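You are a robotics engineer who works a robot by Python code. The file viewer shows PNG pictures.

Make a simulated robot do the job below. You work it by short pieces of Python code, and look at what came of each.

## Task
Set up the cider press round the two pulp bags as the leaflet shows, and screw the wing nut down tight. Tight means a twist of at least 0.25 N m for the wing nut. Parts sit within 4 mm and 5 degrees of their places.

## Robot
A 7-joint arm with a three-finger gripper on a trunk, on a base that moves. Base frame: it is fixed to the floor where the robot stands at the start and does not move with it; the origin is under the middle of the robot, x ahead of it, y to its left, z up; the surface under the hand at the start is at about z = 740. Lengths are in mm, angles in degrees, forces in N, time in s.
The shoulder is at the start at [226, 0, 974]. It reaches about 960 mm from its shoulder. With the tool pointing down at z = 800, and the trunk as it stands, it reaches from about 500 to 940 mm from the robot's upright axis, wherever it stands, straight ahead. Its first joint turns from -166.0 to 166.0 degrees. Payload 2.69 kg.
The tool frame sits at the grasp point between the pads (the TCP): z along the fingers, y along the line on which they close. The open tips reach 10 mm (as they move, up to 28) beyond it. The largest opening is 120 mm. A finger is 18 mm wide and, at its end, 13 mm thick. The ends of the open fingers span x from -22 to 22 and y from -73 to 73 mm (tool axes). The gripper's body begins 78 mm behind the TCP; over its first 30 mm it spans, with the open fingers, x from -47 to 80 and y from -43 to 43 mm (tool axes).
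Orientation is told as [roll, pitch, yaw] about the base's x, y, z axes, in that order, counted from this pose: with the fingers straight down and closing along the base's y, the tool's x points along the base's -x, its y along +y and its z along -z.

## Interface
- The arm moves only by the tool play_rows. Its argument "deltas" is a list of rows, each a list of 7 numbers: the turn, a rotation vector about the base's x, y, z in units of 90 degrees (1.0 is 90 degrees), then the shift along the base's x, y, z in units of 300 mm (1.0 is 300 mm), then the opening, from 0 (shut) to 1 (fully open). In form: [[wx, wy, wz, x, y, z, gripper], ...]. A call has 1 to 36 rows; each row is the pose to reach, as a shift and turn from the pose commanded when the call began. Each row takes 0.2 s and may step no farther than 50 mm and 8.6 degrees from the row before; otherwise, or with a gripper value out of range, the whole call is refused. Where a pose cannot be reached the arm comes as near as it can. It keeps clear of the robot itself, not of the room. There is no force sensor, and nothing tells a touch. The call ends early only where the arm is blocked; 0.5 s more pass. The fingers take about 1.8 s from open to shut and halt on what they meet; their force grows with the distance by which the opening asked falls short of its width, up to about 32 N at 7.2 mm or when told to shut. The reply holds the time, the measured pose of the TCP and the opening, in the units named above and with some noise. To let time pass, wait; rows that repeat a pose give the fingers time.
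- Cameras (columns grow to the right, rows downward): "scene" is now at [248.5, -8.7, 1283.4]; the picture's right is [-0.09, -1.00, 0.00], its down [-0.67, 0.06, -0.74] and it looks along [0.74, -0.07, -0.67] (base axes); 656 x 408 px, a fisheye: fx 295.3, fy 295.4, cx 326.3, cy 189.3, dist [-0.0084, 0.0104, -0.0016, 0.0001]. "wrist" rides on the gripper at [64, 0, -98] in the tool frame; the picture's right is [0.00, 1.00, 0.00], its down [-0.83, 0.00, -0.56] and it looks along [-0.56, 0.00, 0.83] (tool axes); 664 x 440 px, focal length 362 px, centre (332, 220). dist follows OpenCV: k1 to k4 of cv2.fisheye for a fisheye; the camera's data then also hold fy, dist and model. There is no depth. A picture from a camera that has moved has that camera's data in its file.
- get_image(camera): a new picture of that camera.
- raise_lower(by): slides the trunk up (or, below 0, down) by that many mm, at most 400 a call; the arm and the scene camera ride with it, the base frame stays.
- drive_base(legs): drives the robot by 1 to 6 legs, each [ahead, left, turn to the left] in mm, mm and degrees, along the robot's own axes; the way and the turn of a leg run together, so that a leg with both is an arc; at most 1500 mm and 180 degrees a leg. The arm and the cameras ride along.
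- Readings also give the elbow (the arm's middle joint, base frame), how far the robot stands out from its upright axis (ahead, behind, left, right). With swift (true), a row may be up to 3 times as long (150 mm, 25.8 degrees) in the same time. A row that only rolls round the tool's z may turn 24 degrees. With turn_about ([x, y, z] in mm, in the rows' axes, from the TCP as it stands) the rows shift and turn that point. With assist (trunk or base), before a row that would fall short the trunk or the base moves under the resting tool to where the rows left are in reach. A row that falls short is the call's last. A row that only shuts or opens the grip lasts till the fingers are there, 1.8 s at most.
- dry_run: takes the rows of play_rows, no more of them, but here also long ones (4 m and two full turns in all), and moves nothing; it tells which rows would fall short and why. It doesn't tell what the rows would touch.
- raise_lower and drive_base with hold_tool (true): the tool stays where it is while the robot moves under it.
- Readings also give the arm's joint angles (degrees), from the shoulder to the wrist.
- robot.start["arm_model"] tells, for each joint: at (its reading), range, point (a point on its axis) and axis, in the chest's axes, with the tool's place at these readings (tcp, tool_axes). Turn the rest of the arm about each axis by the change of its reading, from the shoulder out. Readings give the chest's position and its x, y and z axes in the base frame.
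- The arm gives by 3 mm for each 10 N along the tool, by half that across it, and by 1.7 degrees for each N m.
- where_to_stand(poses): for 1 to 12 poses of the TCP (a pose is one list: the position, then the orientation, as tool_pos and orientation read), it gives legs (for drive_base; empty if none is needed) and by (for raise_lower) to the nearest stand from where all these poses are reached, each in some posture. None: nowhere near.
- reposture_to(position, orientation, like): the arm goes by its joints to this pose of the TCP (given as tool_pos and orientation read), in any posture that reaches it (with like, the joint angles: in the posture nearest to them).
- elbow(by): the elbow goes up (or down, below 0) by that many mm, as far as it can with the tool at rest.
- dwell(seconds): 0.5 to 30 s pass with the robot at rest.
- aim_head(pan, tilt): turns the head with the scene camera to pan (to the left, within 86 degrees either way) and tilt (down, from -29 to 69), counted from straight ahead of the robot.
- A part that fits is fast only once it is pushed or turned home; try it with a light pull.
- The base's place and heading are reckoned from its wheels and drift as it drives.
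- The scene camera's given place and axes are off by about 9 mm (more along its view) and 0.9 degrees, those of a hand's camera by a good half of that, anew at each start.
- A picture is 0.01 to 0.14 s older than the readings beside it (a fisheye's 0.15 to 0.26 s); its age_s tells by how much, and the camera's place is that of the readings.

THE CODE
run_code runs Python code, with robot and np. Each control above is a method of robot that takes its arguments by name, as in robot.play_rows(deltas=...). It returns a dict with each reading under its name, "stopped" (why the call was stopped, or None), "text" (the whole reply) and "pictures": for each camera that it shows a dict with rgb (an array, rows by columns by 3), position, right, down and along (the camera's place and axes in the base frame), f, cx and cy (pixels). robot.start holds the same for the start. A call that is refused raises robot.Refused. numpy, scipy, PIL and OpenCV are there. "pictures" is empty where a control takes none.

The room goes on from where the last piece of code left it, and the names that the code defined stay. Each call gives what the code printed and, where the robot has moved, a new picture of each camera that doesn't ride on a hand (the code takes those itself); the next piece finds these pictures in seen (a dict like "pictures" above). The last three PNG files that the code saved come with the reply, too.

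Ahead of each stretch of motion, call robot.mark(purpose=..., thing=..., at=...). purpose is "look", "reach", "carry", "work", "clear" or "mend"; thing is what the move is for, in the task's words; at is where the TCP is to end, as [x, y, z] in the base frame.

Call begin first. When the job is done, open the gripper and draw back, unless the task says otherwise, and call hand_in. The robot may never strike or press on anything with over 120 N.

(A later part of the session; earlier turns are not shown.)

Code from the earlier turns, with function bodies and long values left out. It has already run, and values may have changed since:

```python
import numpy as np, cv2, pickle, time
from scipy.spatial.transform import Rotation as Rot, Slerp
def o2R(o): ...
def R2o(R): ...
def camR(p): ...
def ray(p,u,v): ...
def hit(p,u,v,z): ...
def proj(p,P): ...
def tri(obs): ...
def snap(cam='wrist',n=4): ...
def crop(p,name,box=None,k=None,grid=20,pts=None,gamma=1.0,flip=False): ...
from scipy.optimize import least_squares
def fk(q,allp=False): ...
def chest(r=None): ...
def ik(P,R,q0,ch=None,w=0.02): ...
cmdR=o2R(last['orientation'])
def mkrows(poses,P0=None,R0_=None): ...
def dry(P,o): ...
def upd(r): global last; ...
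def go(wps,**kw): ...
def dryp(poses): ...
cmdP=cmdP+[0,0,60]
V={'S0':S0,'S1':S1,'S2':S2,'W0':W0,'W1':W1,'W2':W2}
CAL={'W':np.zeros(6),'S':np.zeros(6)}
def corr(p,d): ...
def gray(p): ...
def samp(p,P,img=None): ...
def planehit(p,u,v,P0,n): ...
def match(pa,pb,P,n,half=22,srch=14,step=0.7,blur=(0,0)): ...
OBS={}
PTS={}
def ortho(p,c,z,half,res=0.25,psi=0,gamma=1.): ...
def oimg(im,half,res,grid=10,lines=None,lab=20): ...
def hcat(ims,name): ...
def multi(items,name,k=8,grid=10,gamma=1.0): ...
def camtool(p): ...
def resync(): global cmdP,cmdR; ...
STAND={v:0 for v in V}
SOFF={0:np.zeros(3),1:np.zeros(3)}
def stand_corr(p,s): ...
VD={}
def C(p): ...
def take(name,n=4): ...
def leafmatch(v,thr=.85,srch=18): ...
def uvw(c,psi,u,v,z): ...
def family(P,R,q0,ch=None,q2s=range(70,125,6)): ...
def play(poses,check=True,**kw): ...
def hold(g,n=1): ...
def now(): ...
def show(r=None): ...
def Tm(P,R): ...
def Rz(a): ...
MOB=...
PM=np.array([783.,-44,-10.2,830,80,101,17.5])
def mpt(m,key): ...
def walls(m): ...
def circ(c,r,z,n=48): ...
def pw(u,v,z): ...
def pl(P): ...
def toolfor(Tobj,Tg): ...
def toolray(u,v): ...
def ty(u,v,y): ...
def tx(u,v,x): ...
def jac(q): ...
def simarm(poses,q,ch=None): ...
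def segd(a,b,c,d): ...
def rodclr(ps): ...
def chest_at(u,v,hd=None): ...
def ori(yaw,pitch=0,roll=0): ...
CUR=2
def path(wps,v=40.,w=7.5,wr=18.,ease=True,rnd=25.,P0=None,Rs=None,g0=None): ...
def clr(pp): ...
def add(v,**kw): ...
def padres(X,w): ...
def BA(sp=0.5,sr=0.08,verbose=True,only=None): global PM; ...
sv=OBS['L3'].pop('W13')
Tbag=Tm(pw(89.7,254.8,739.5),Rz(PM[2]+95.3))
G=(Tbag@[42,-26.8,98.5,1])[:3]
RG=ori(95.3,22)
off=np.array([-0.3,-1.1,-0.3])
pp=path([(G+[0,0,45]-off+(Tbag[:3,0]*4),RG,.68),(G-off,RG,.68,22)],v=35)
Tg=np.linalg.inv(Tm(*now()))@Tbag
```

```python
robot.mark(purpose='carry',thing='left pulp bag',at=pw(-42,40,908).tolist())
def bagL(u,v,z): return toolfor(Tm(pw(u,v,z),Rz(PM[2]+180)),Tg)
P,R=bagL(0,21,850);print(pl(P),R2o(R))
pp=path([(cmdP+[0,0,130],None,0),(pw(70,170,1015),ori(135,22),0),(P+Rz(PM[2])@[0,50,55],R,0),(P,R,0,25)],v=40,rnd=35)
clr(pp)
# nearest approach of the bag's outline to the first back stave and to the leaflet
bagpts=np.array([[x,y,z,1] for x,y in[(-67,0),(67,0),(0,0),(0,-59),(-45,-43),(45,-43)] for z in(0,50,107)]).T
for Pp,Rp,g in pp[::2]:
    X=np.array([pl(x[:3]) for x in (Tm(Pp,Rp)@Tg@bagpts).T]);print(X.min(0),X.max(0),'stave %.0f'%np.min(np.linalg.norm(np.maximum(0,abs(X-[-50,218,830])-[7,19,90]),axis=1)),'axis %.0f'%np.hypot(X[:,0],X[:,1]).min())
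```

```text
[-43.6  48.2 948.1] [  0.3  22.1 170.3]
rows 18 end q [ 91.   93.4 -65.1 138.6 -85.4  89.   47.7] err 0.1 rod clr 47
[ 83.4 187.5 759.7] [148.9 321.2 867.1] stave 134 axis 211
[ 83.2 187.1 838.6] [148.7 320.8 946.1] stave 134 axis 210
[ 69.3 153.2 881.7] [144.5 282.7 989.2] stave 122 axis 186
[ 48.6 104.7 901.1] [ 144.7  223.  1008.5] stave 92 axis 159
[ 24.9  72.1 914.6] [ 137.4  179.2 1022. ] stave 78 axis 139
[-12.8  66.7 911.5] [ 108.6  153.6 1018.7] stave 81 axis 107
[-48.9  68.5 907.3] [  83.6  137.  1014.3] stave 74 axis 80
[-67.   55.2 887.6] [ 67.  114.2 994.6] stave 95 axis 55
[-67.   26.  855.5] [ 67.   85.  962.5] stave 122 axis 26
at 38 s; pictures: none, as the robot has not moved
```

```python
play(pp);show();take('W16');take('S16',6)
crop(V['W16'],'a.png',k=2,gamma=.7,pts=[proj(C('W16'),w) for w in walls(PM)])
crop(V['S16'],'b.png',(260,130,460,330),k=5,grid=0,gamma=.8,pts=[proj(C('S16'),w) for w in walls(PM)])
```

```text
t 42.2 w 54.1 q [89.6, 90.4, -64.3, 139.1, -86.7, 92.4, 48.8] chest z 1035.7 stop None
   cmd [744.    2.1 948.1] [  0.3  22.1 170.3] | cam-cmd [-1.9  1.  -3. ] [0.11, 0.36, -0.15] | read-cmd [-0.4  1.8 -3.1]
at 42 s; pictures: scene, a.png, b.png
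```

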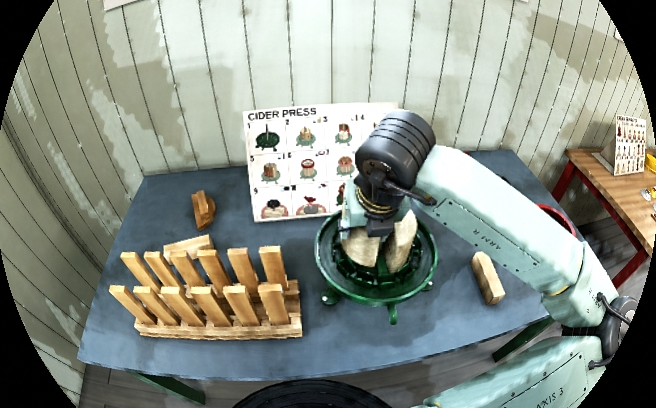

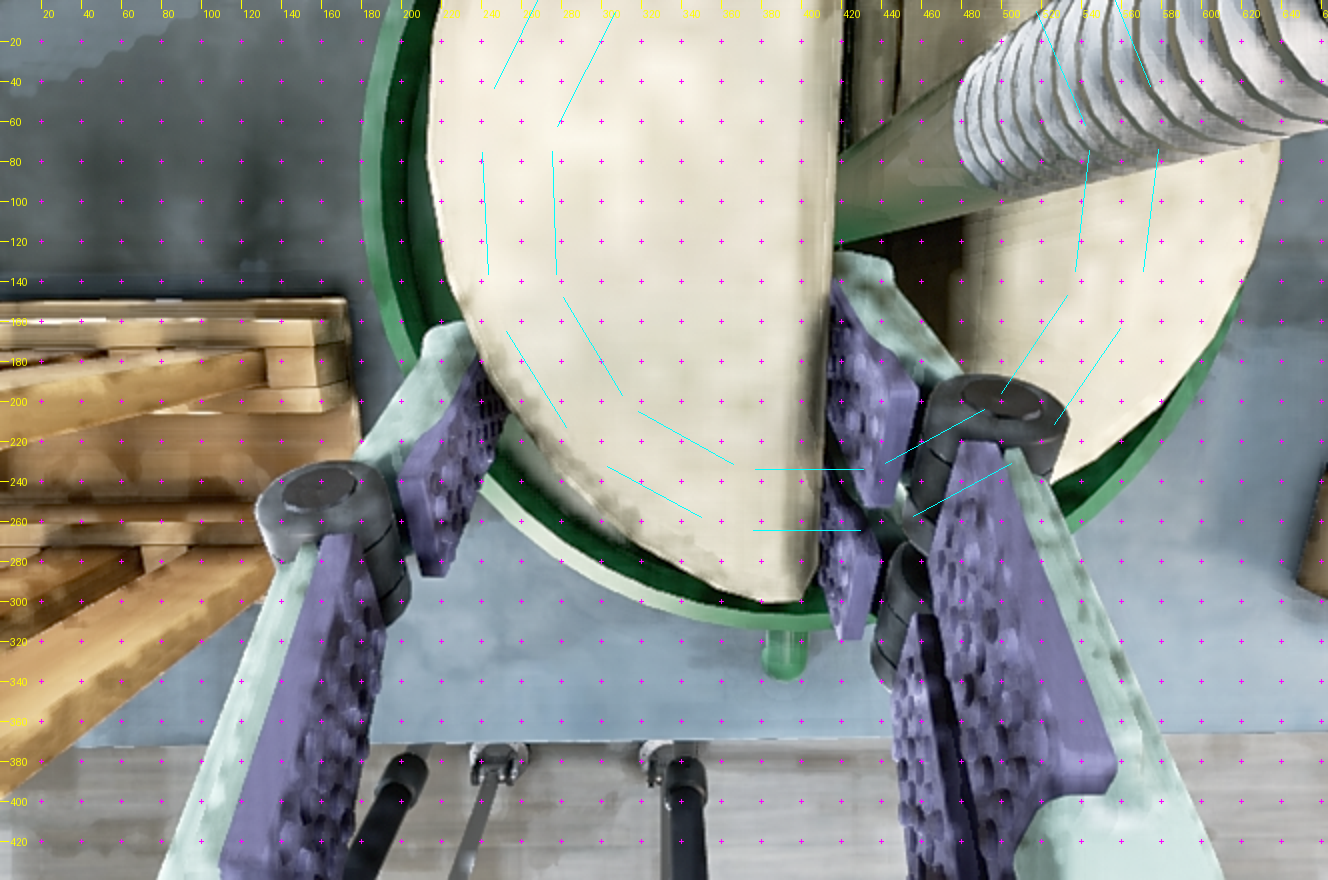

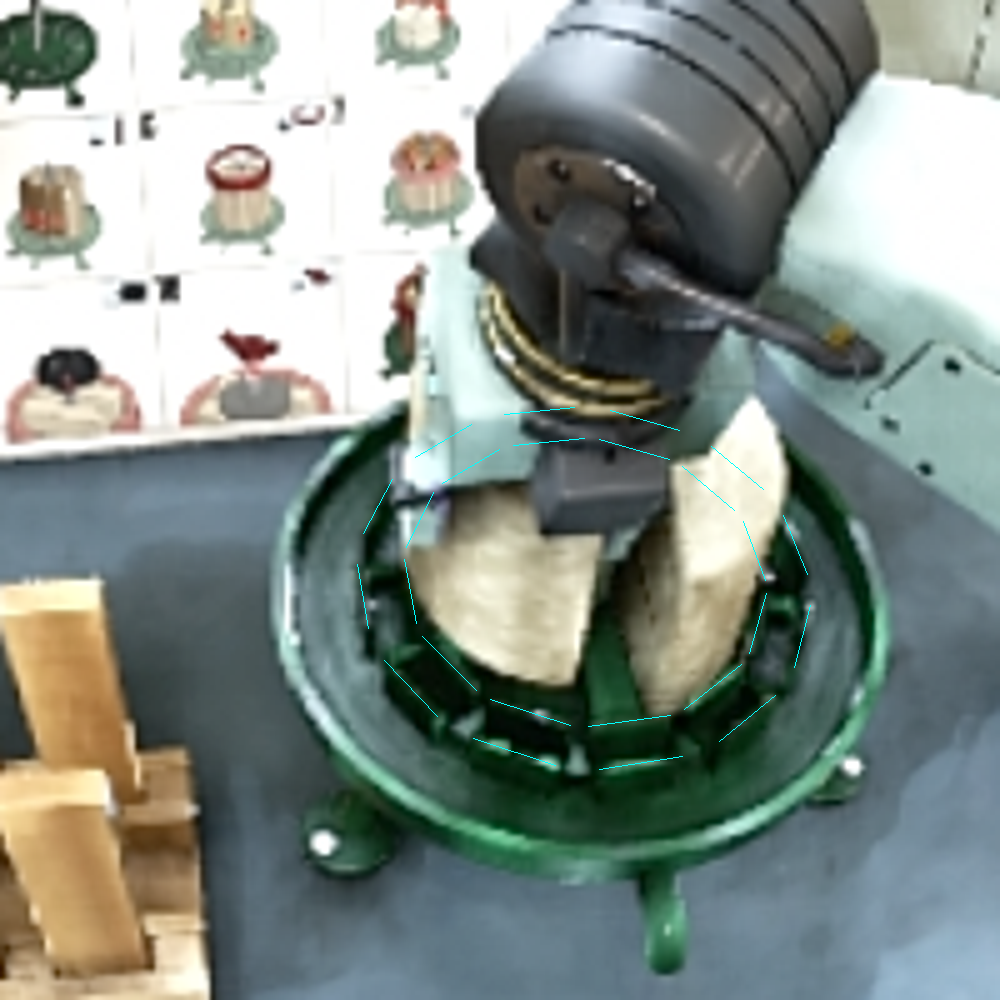

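```python
def rodsil(p,c,r,z0,z1):
    d=np.array(c[:2])-p['position'][:2];L=np.linalg.norm(d);a=np.arctan2(d[1],d[0]);b=np.arcsin(r/L);out=[]
    for s in(-1,1):
        T=p['position'][:2]+np.sqrt(L*L-r*r)*np.array([np.cos(a+s*b),np.sin(a+s*b)])
        out.append(proj(p,[[T[0],T[1],z] for z in np.linspace(z0,z1,8)]))
    return out
c=C('W16')
crop(V['W16'],'a.png',(400,0,664,140),k=5,grid=10,pts=rodsil(c,PM[:2],8.8,824,1010))
crop(V['W10'],'b.png',(330,90,430,440),k=3,grid=20,pts=rodsil(C('W10'),PM[:2],8.8,824,1050)+[proj(C('W10'),circ(PM[:2],8.8,z)) for z in(957,1045)])
oimg(ortho(c,PM[:2],836,140,.3,PM[2],.8),140,.3,lines=[circ([0,0],r,0) for r in(128,)]).save('c.png')
print(pl(now()[0]),pl((Tm(*now())@Tg)[:3,3]),Rot.from_matrix((Tm(*now())@Tg)[:3,:3]).as_euler('xyz',degrees=True))
```

```text
[-45.6  48.8 945.2] [ -2.7  21.6 846.7] [ -0.   -0.4 170.1]
at 42 s; pictures: a.png, b.png, c.png
```

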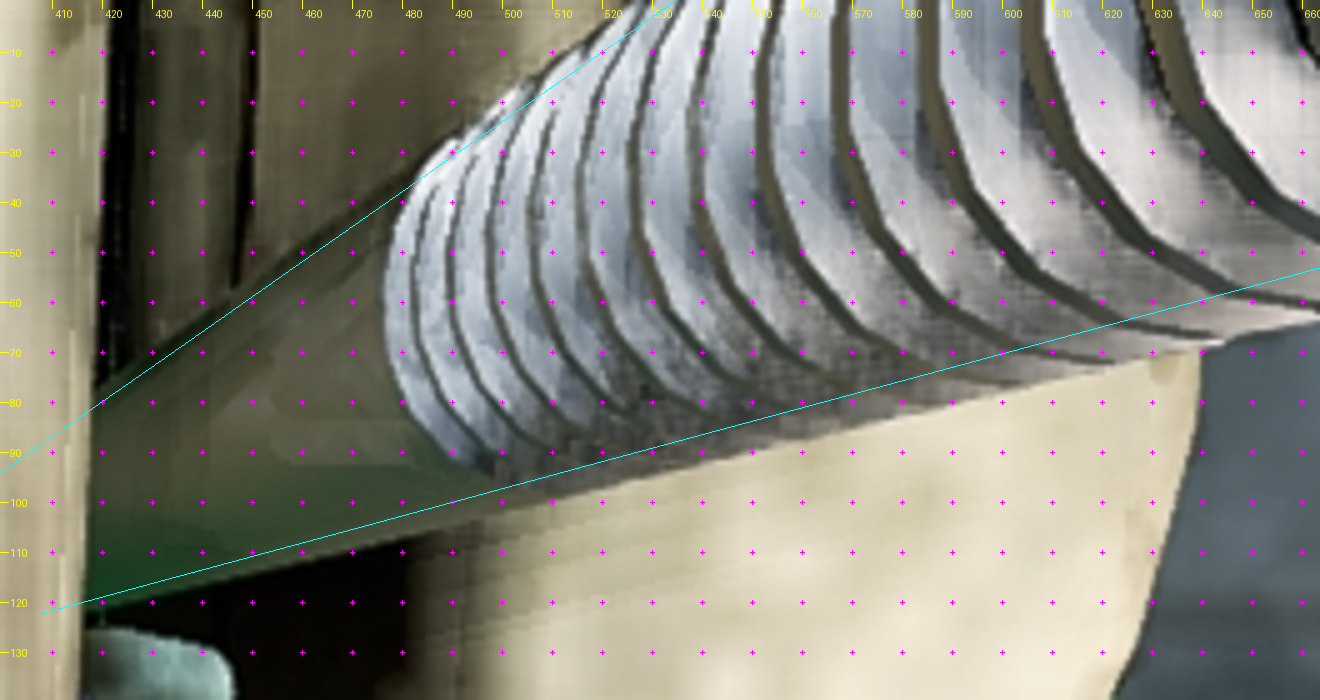

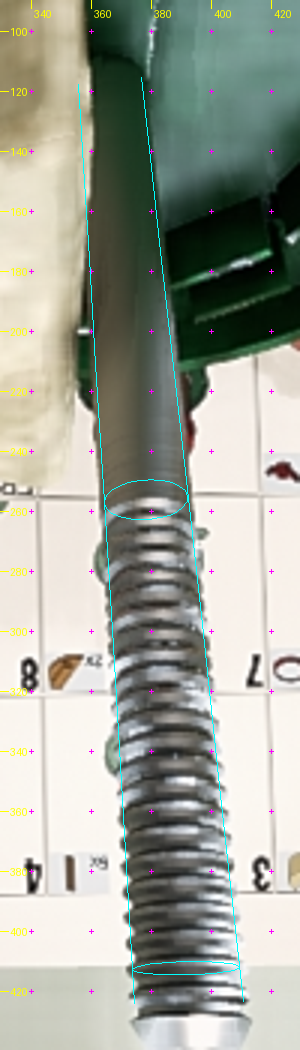

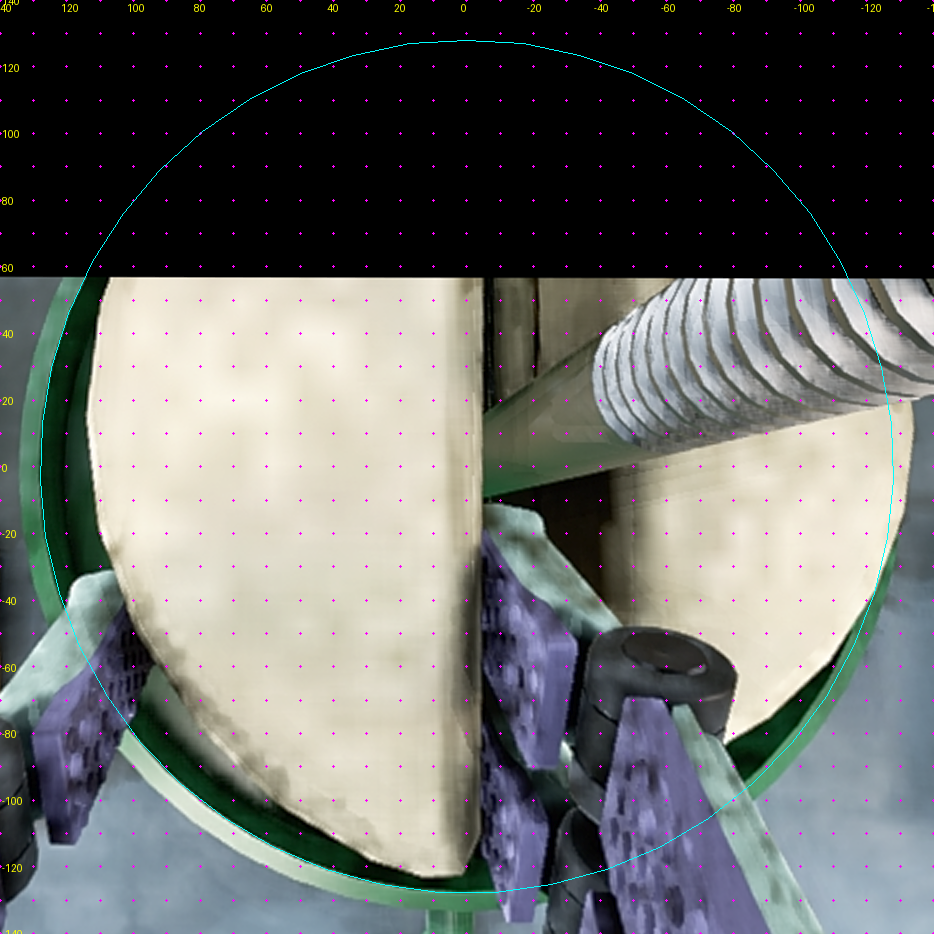

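```python
p0=pl(cmdP)
pp=path([(pw(p0[0]+2,p0[1]-8.3,942),None,0),(pw(p0[0]+2,p0[1]-8.3,908.5),None,0)],v=12,rnd=3)
play(pp);show();take('W17')
print(pl(now()[0]),pl((Tm(*now())@Tg)[:3,3]))
crop(V['W17'],'a.png',k=2,gamma=.8)
```

```text
t 43.6 w 54.1 q [91.8, 87.0, -70.6, 140.7, -93.5, 89.8, 47.1] chest z 1035.8 stop None
   cmd [744.6  -6.4 908.5] [  0.3  22.1 170.3] | cam-cmd [-0.2 -0.8  0.4] [-0.06, -0.07, -0.23] | read-cmd [-0.5  0.1  0. ]
[-41.7  39.  908.9] [  1.9  11.6 810.9]
at 44 s; pictures: scene, a.png
```

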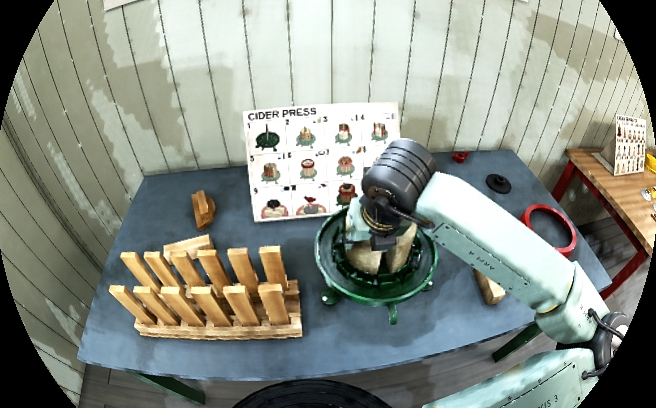

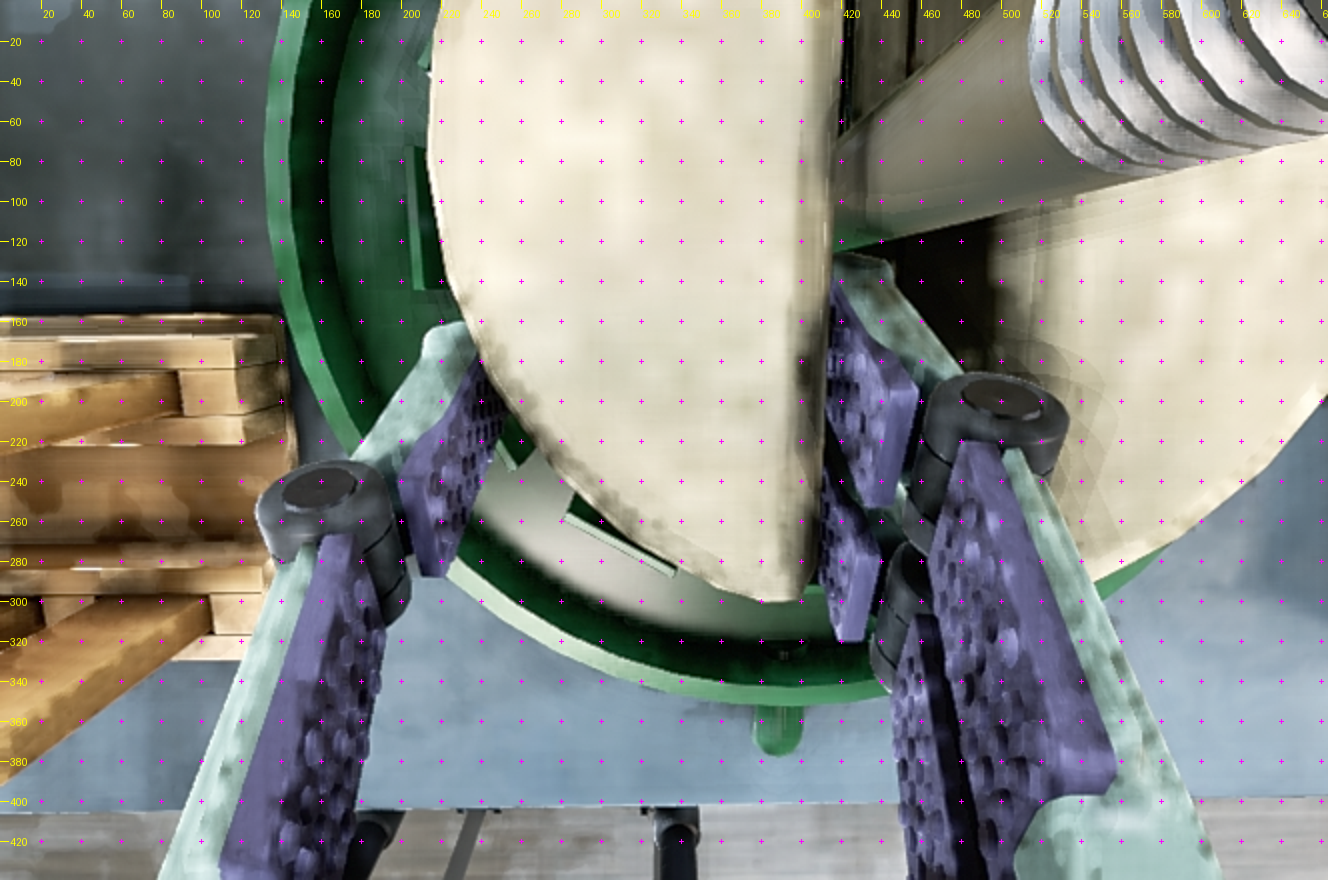

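```python
# rack model from the measured corners
A=[];b=[]
for n in PTS:
    if n[0] in 'BF' and n[1].isdigit(): print(n,pl(PTS[n]),end='; ')
cs=[n for n in PTS if n[0] in 'BF' and n[1].isdigit()]
def rackf(x,n): return uvw(x[:2],x[2],(x[3] if n[0]=='B' else 0)+x[5]/2*(1 if n[2]=='f' else -1),int(n[1])*x[4]+x[6]/2*(1 if n[3]=='l' else -1),x[7])
def fitrack():
    global RK
    RK=least_squares(lambda x:np.ravel([rackf(x,n)-PTS[n] for n in cs]),[680,180,-10,80,60,14,38,919]).x;print('\nrack',np.round(RK,2).tolist())
fitrack()
def stavepos(n): return uvw(RK[:2],RK[2],RK[3] if n[0]=='B' else 0,int(n[1])*60.0+4*(RK[4]-60.0),RK[7])
print(pl(stavepos('B0')),pl(stavepos('F0')))
robot.mark(purpose='clear',thing='left pulp bag',at=pw(-70,45,975).tolist())
P1=cmdP+Rz(PM[2])@[-1.2,1.6,0.5]
rows=[(P1,cmdR,0.0),(P1,cmdR,0.0),(P1,cmdR,0.51),(P1,cmdR,0.52),(P1,cmdR,0.52),(P1,cmdR,0.52)]
P2=P1-cmdR[:,2]*62
pp=path([(P2,None,.52,22),(pw(-85,120,1005),ori(-150,12),.45),(stavepos('B0')+[0,0,70],o2R([0,0,RK[2]-90]),.36)],P0=P1,g0=.52,v=35,rnd=20)
clr(rows+pp)
k=[i for i,p in enumerate(pp) if np.linalg.norm(p[0]-P1)>60][0]
```

```text
B4nr [-58.4 441.2 918.9]; B4nl [-58.4 478.4 919.2]; B4fl [-44.6 478.3 919.7]; B3nr [-58.2 381.3 918.9]; B3nl [-58.4 418.2 919.2]; B3fr [-44.7 380.9 919.4]; B3fl [-44.8 418.3 919.6]; B2nl [-58.4 358.2 919.4]; B2fl [-44.9 358.6 919.7]; F5nr [-138.1  501.1  919.6]; F5nl [-138.   538.5  920. ]; F5fr [-124.9  500.8  919.4]; F5fl [-124.7  538.4  919.6]; F4nr [-138.1  441.3  919.2]; F4nl [-138.2  478.5  919.8]; F4fr [-124.7  440.8  919.4]; F4fl [-124.7  478.1  919.7]; F3nl [-138.5  418.2  919.8]; F3fl [-124.9  418.2  920. ]; 
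rack [686.48, 186.14, -9.82, 79.94, 59.98, 13.5, 37.26, 919.5]
[-51.7 219.7 919.5] [-131.6  219.7  919.5]
rows 22 end q [ 52.   97.9 -62.2 124.  -67.  107.8 -13.7] err 0.0 rod clr 87
at 44 s; pictures: none, as the robot has not moved
```

```python
play(rows+pp[:k+1])
robot.mark(purpose='reach',thing='stave',at=(stavepos('B0')-[0,0,12]).tolist())
play(pp[k+1:]);show();take('W18');take('S18',6)
crop(V['W18'],'a.png',k=2,gamma=.8,pts=[proj(C('W18'),w) for w in walls(PM)])
oimg(ortho(C('W18'),PM[:2],917,100,.25,PM[2]),100,.25).save('b.png')
```

```text
t 49.4 w 43.0 q [55.7, 105.2, -65.5, 124.3, -63.4, 100.7, -16.7] chest z 1035.2 stop None
   cmd [765.2 172.4 989.5] [  0.    0.  -99.8] | cam-cmd [-1.5  0.8  0.5] [-0.12, 0.01, 0.12] | read-cmd [ 0.5 -0.7 -1.4]
at 49 s; pictures: scene, a.png, b.png
```

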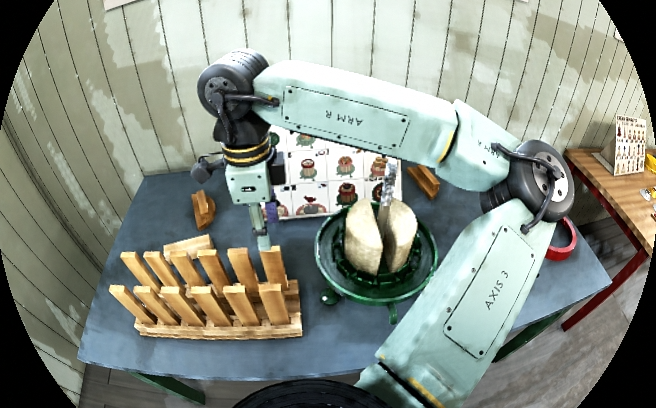

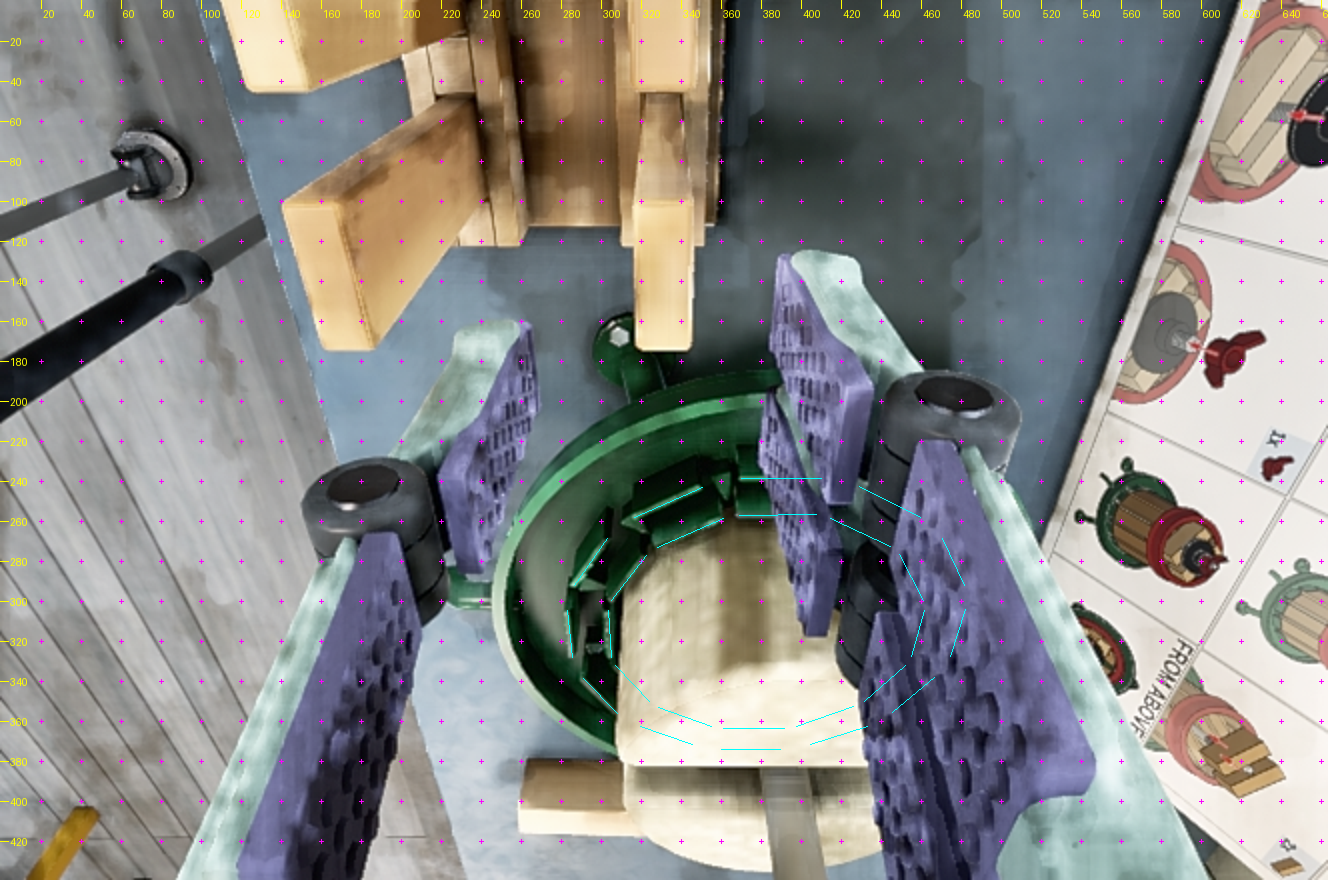

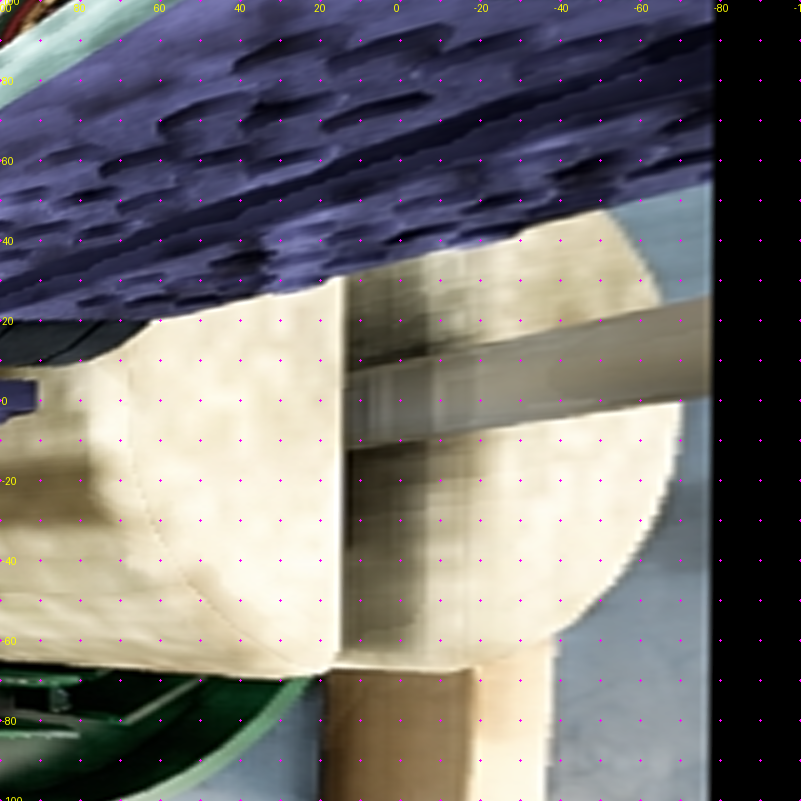

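```python
multi([(V['W18'],(110,30,200,185)),(V['W18'],(300,30,365,185))],'a.png',k=7)
crop(V['W18'],'b.png',(275,225,405,360),k=8,grid=10,gamma=.6)
multi([(V['S18'],(300,195,450,330),[proj(C('S18'),w) for w in walls(PM)])],'c.png',k=7,gamma=.7)
```

```text
at 49 s; pictures: a.png, b.png, c.png
```

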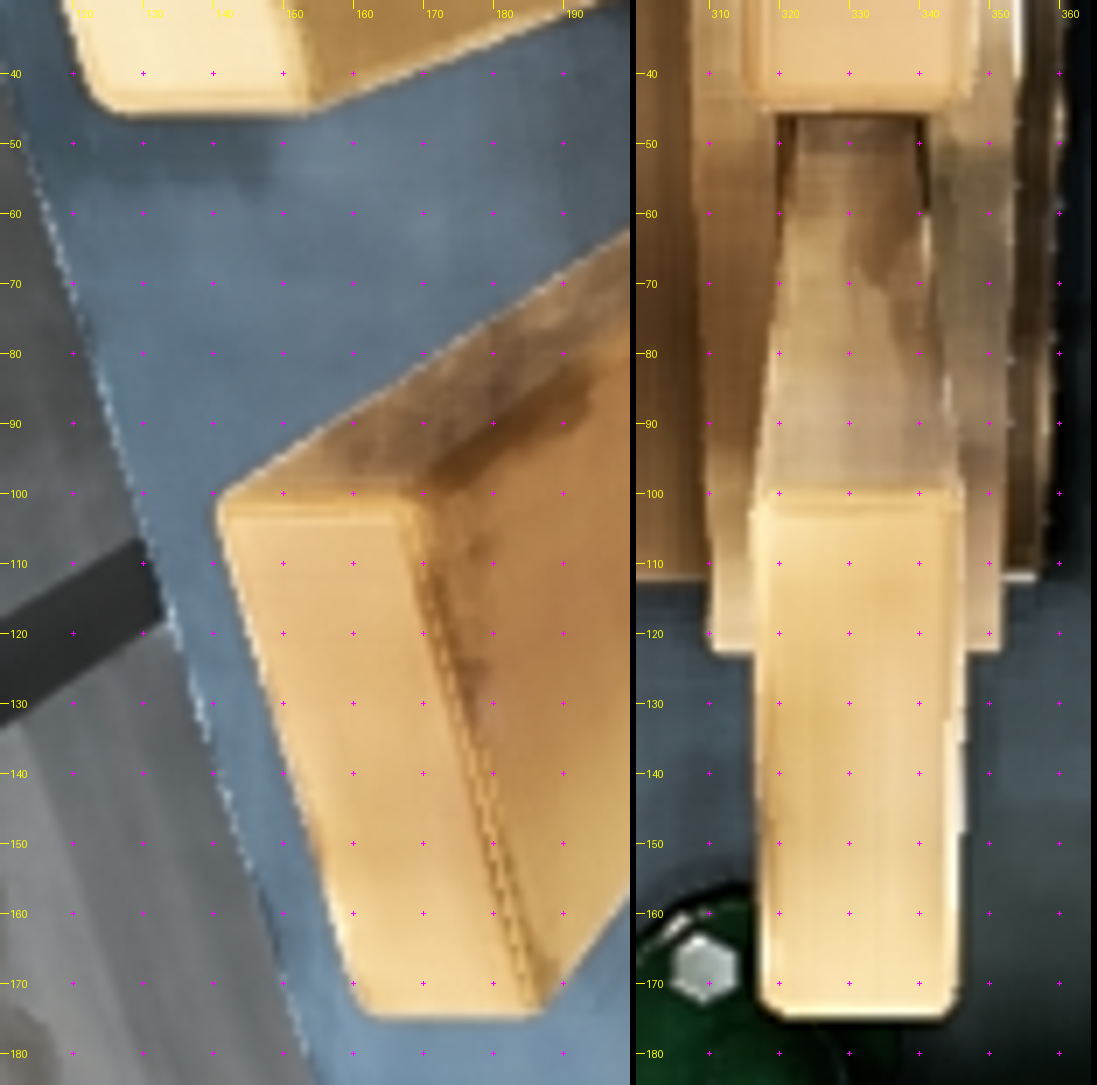

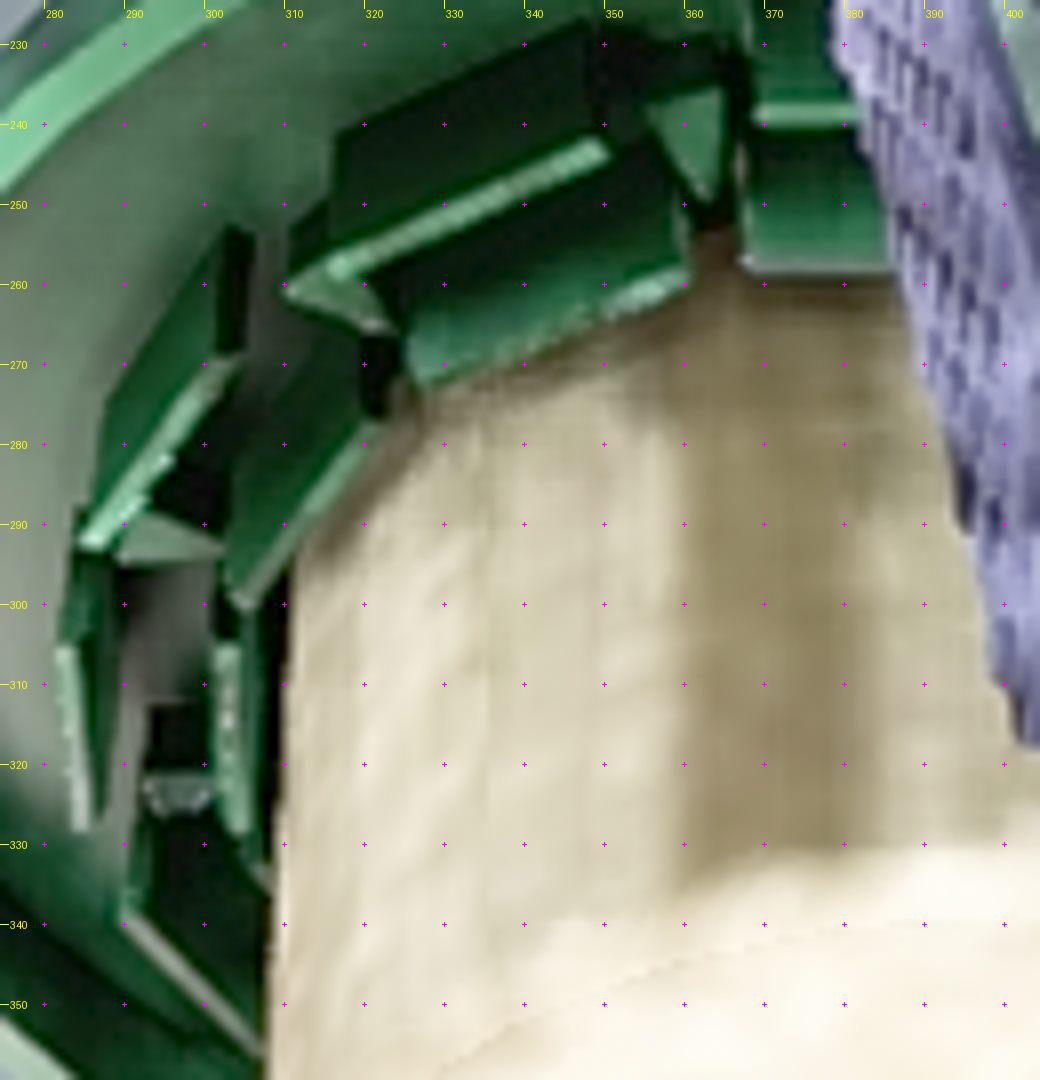

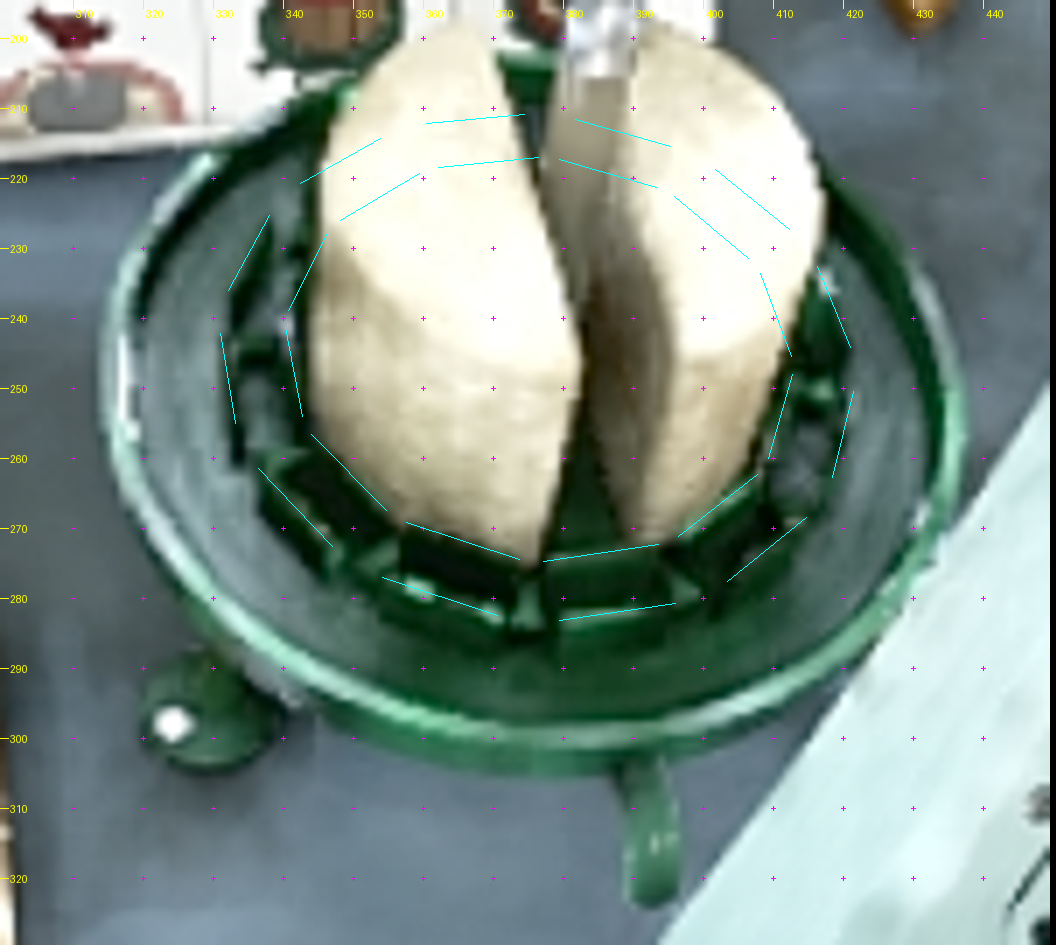

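```python
add('W18',B0nl=(315.8,100),B0fl=(346.6,100),B0nr=(317,175.2),B0fr=(345.5,175.2),B1nr=(314.8,45.8),B1fr=(347.7,45.8),F0nl=(139.6,100),F0fl=(170,100),F0nr=(161.5,175.2),F0fr=(188.5,175.2),F1nr=(123,46),F1fr=(155.3,46))
MOB['W18']=dict(o3b=(368.7,238.8),i3b=(367.3,257.6),o4a=(349.8,242.5),o4b=(315.7,258.6),i4a=(360.3,259),i4b=(327,272.5),o5a=(302.8,269),o5b=(285.3,293),i5a=(321.8,277),i5b=(304.7,300.3),o6a=(282.7,305.2),o6b=(284.7,328.4),i6a=(302.8,305.2),i6b=(304.5,328.6),o7a=(289.8,338))
MOB['W17']=dict(o3a=(203.5,73),o3b=(208,144))
crop(V['W17'],'c.png',(190,55,360,305),k=4,grid=10,gamma=.7,pts=[proj(C('W17'),w) for w in walls(PM)])
del MOB['W17']
leafmatch('W18',thr=.88,srch=8)
BA(only=['W11','W12','W13','W18','W8','W7'])
cs=[n for n in PTS if n[0] in 'BF' and n[1].isdigit()];fitrack()
for n in('B0nl','B0fl','B0nr','B0fr','F0nl','F0fl','F0nr','F0fr'):print(n,pl(hit(C('W18'),*OBS[n]['W18'],RK[7])),pl(rackf(RK,n)))
hcat([oimg(ortho(C('W9'),uvw(PM[:2],PM[2]+30*k,88,0,0),z,(18,32),.08,PM[2]+30*k,.6),(18,32),.08,grid=5,lab=10) for k,z in((8,823),)]+[oimg(ortho(C('W8'),uvw(PM[:2],PM[2]+30*k,88,0,0),z,(18,32),.08,PM[2]+30*k,.6),(18,32),.08,grid=5,lab=10) for k,z in((8,823),)],'a.png')
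hcat([oimg(ortho(C('W9'),uvw(PM[:2],PM[2]+30*k,88,0,0),z,(18,32),.08,PM[2]+30*k,.6),(18,32),.08,grid=5,lab=10) for k,z in((4,823),(8,836))],'b.png')
```

```text
W18 5 leaflet matches
W [2.23, -1.22, 1.36, 0.13, 0.12, 0.14] [0.27, 0.68, 0.9, 0.06, 0.07, 0.06]
S [3.5, 0.81, 3.49, 0.56, -0.24, 0.15] [1.19, 1.71, 1.02, 0.12, 0.09, 0.07]
{0: [2.35, -1.64, -0.04], 1: [2.85, -6.11, -0.23], 2: [0.0, 0.0, 0.0]} [0.81, 0.79, 0.1, 0.92, 0.83, 0.11]
PM [777.85, -52.43, -9.77, 836.75, 77.68, 97.9, 17.21] [0.55, 0.67, 0.12, 1.23, 0.17, 0.21, 0.06]
W11  n29 rms 0.14 max 0.46 B3nr [-0.53, -0.49, 0.18, 0.0, 0.02, -0.01]
W12  n24 rms 0.31 max 0.89 F4nr [-0.29, -0.02, -1.22, 0.02, -0.04, 0.04]
W13  n8 rms 0.14 max 0.35 kRN [0.5, 0.19, 0.12, -0.03, 0.07, 0.03]
W18  n7 rms 0.06 max 0.15 L4 | model rms 0.38 max 0.91 o7a [0.16, 0.11, 0.28, 0.02, -0.03, 0.01]
W7  n7 rms 0.16 max 0.40 wash | model rms 0.48 max 1.34 i8a [0.13, -0.52, 0.76, 0.0, -0.02, -0.02]
W8  | model rms 0.42 max 0.79 i9a [0.21, 0.1, -0.3, 0.01, 0.02, -0.02]

rack [687.28, 185.69, -9.65, 79.63, 60.04, 13.47, 37.28, 919.92]
B0nl [-56.7 238.3 919.9] [-56.8 238.1 919.9]
B0fl [-42.8 238.3 919.9] [-43.3 238.1 919.9]
B0nr [-57.1 200.6 919.9] [-56.7 200.8 919.9]
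B0fr [-42.6 200.6 919.9] [-43.3 200.8 919.9]
F0nl [-136.1  238.3  919.9] [-136.4  237.9  919.9]
F0fl [-122.4  238.3  919.9] [-123.   238.   919.9]
F0nr [-136.1  200.7  919.9] [-136.4  200.6  919.9]
F0fr [-122.4  200.7  919.9] [-122.9  200.7  919.9]
at 49 s; pictures: c.png, a.png, b.png
```

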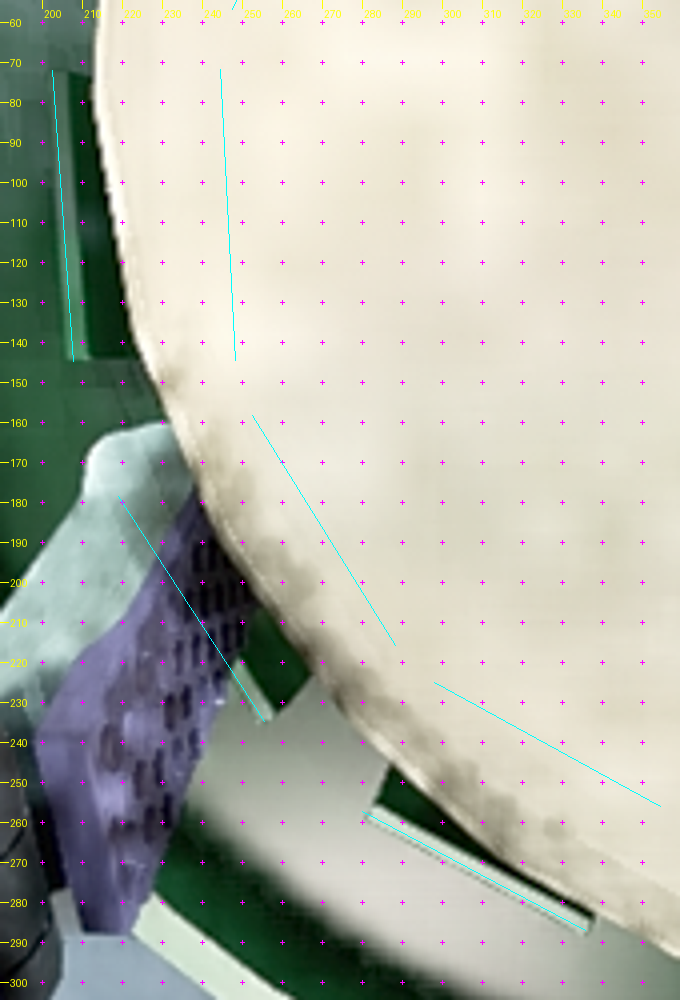

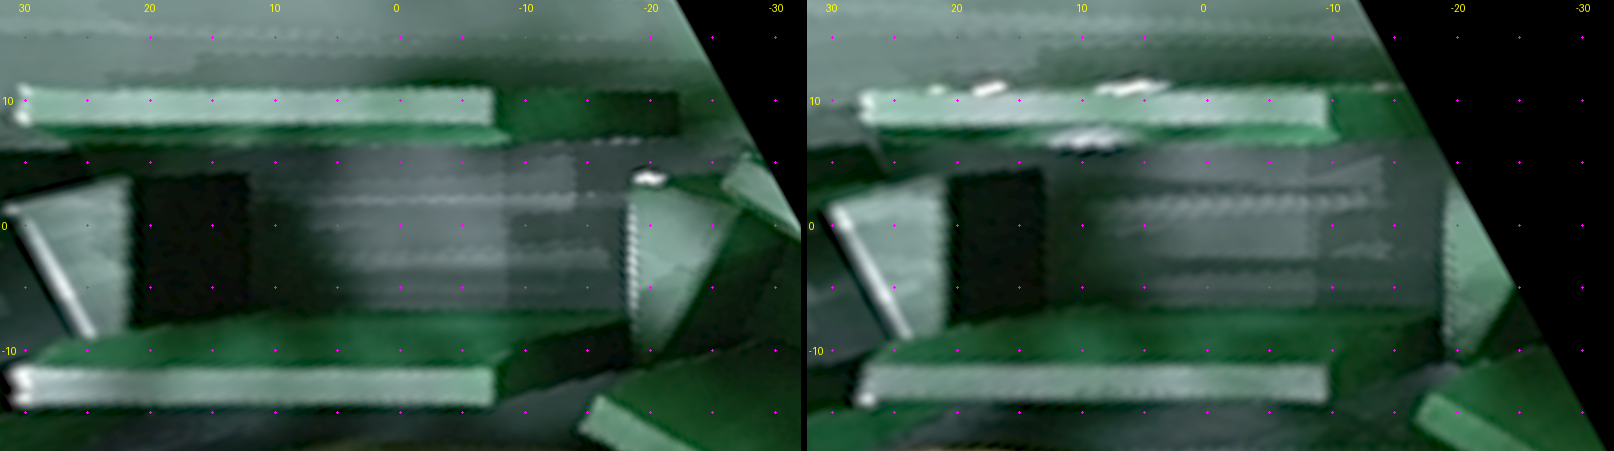

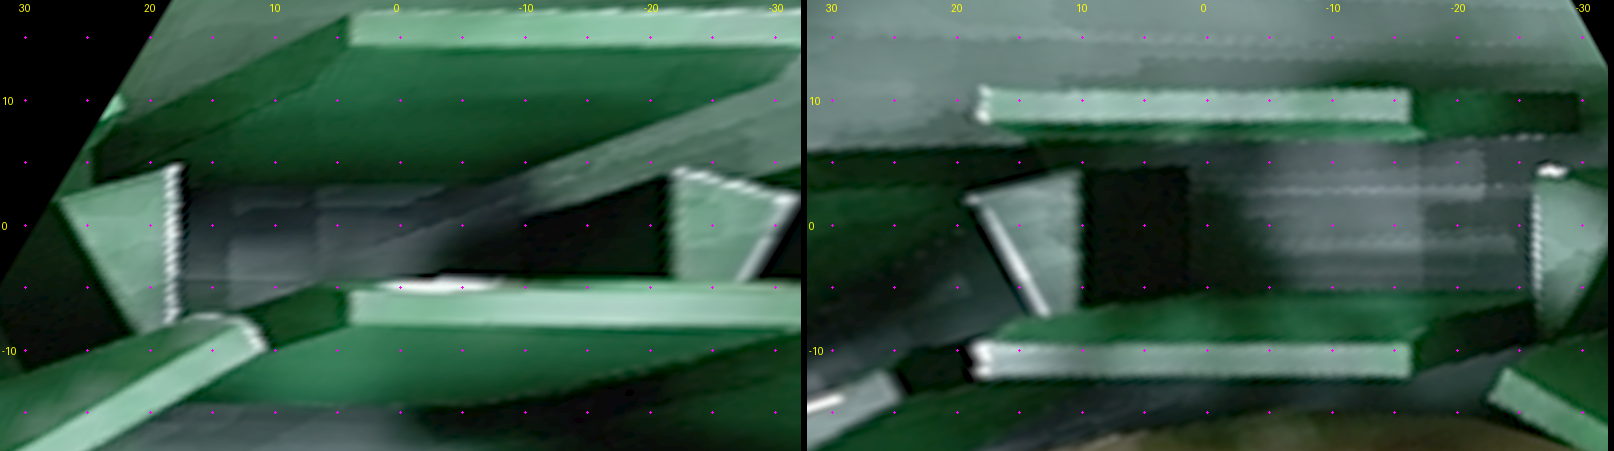

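```python
def stavepos(n): return uvw(RK[:2],RK[2],RK[3] if n[0]=='B' else 0,int(n[1])*RK[4],RK[7])
SL=170.;GD=12.
def err():
    P,R=now();return P-cmdP,R@cmdR.T
e,eR=err()
G=stavepos('B0')-[0,0,GD];RG=o2R([0,0,RK[2]-90])
pp=path([(G-e*[1,1,0],RG,.3)],v=30)
play(pp);show()
Tst=Tm(stavepos('B0')-[0,0,SL],Rz(RK[2]-90))   # foot centre; y = thickness
print('before',(np.linalg.inv(Tm(*now()))@Tst)[:3,3])
play(hold(0.0));show()
Tg=np.linalg.inv(Tm(*now()))@Tst;print(Tg[:3,3]);take('W19');crop(V['W19'],'a.png',k=2)
```

```text
t 50.8 w 36.1 q [56.4, 99.7, -75.7, 129.9, -73.4, 94.6, -15.7] chest z 1035.2 stop None
   cmd [767.3 171.6 907.9] [  0.    0.  -99.6] | cam-cmd [-0.2  0.2 -0.6] [-0.1, -0.02, -0.09] | read-cmd [-0.4  0.4 -1.5]
before [  0.6  -1.5 157.4]
t 51.7 w 14.0 q [56.4, 99.7, -75.7, 129.9, -73.5, 94.6, -15.7] chest z 1035.2 stop None
   cmd [767.3 171.6 907.9] [  0.    0.  -99.6] | cam-cmd [-0.1  0.1 -0.7] [-0.1, -0.06, -0.09] | read-cmd [-0.3  0.3 -1.6]
[  0.7  -1.7 157.3]
at 52 s; pictures: scene, a.png
```

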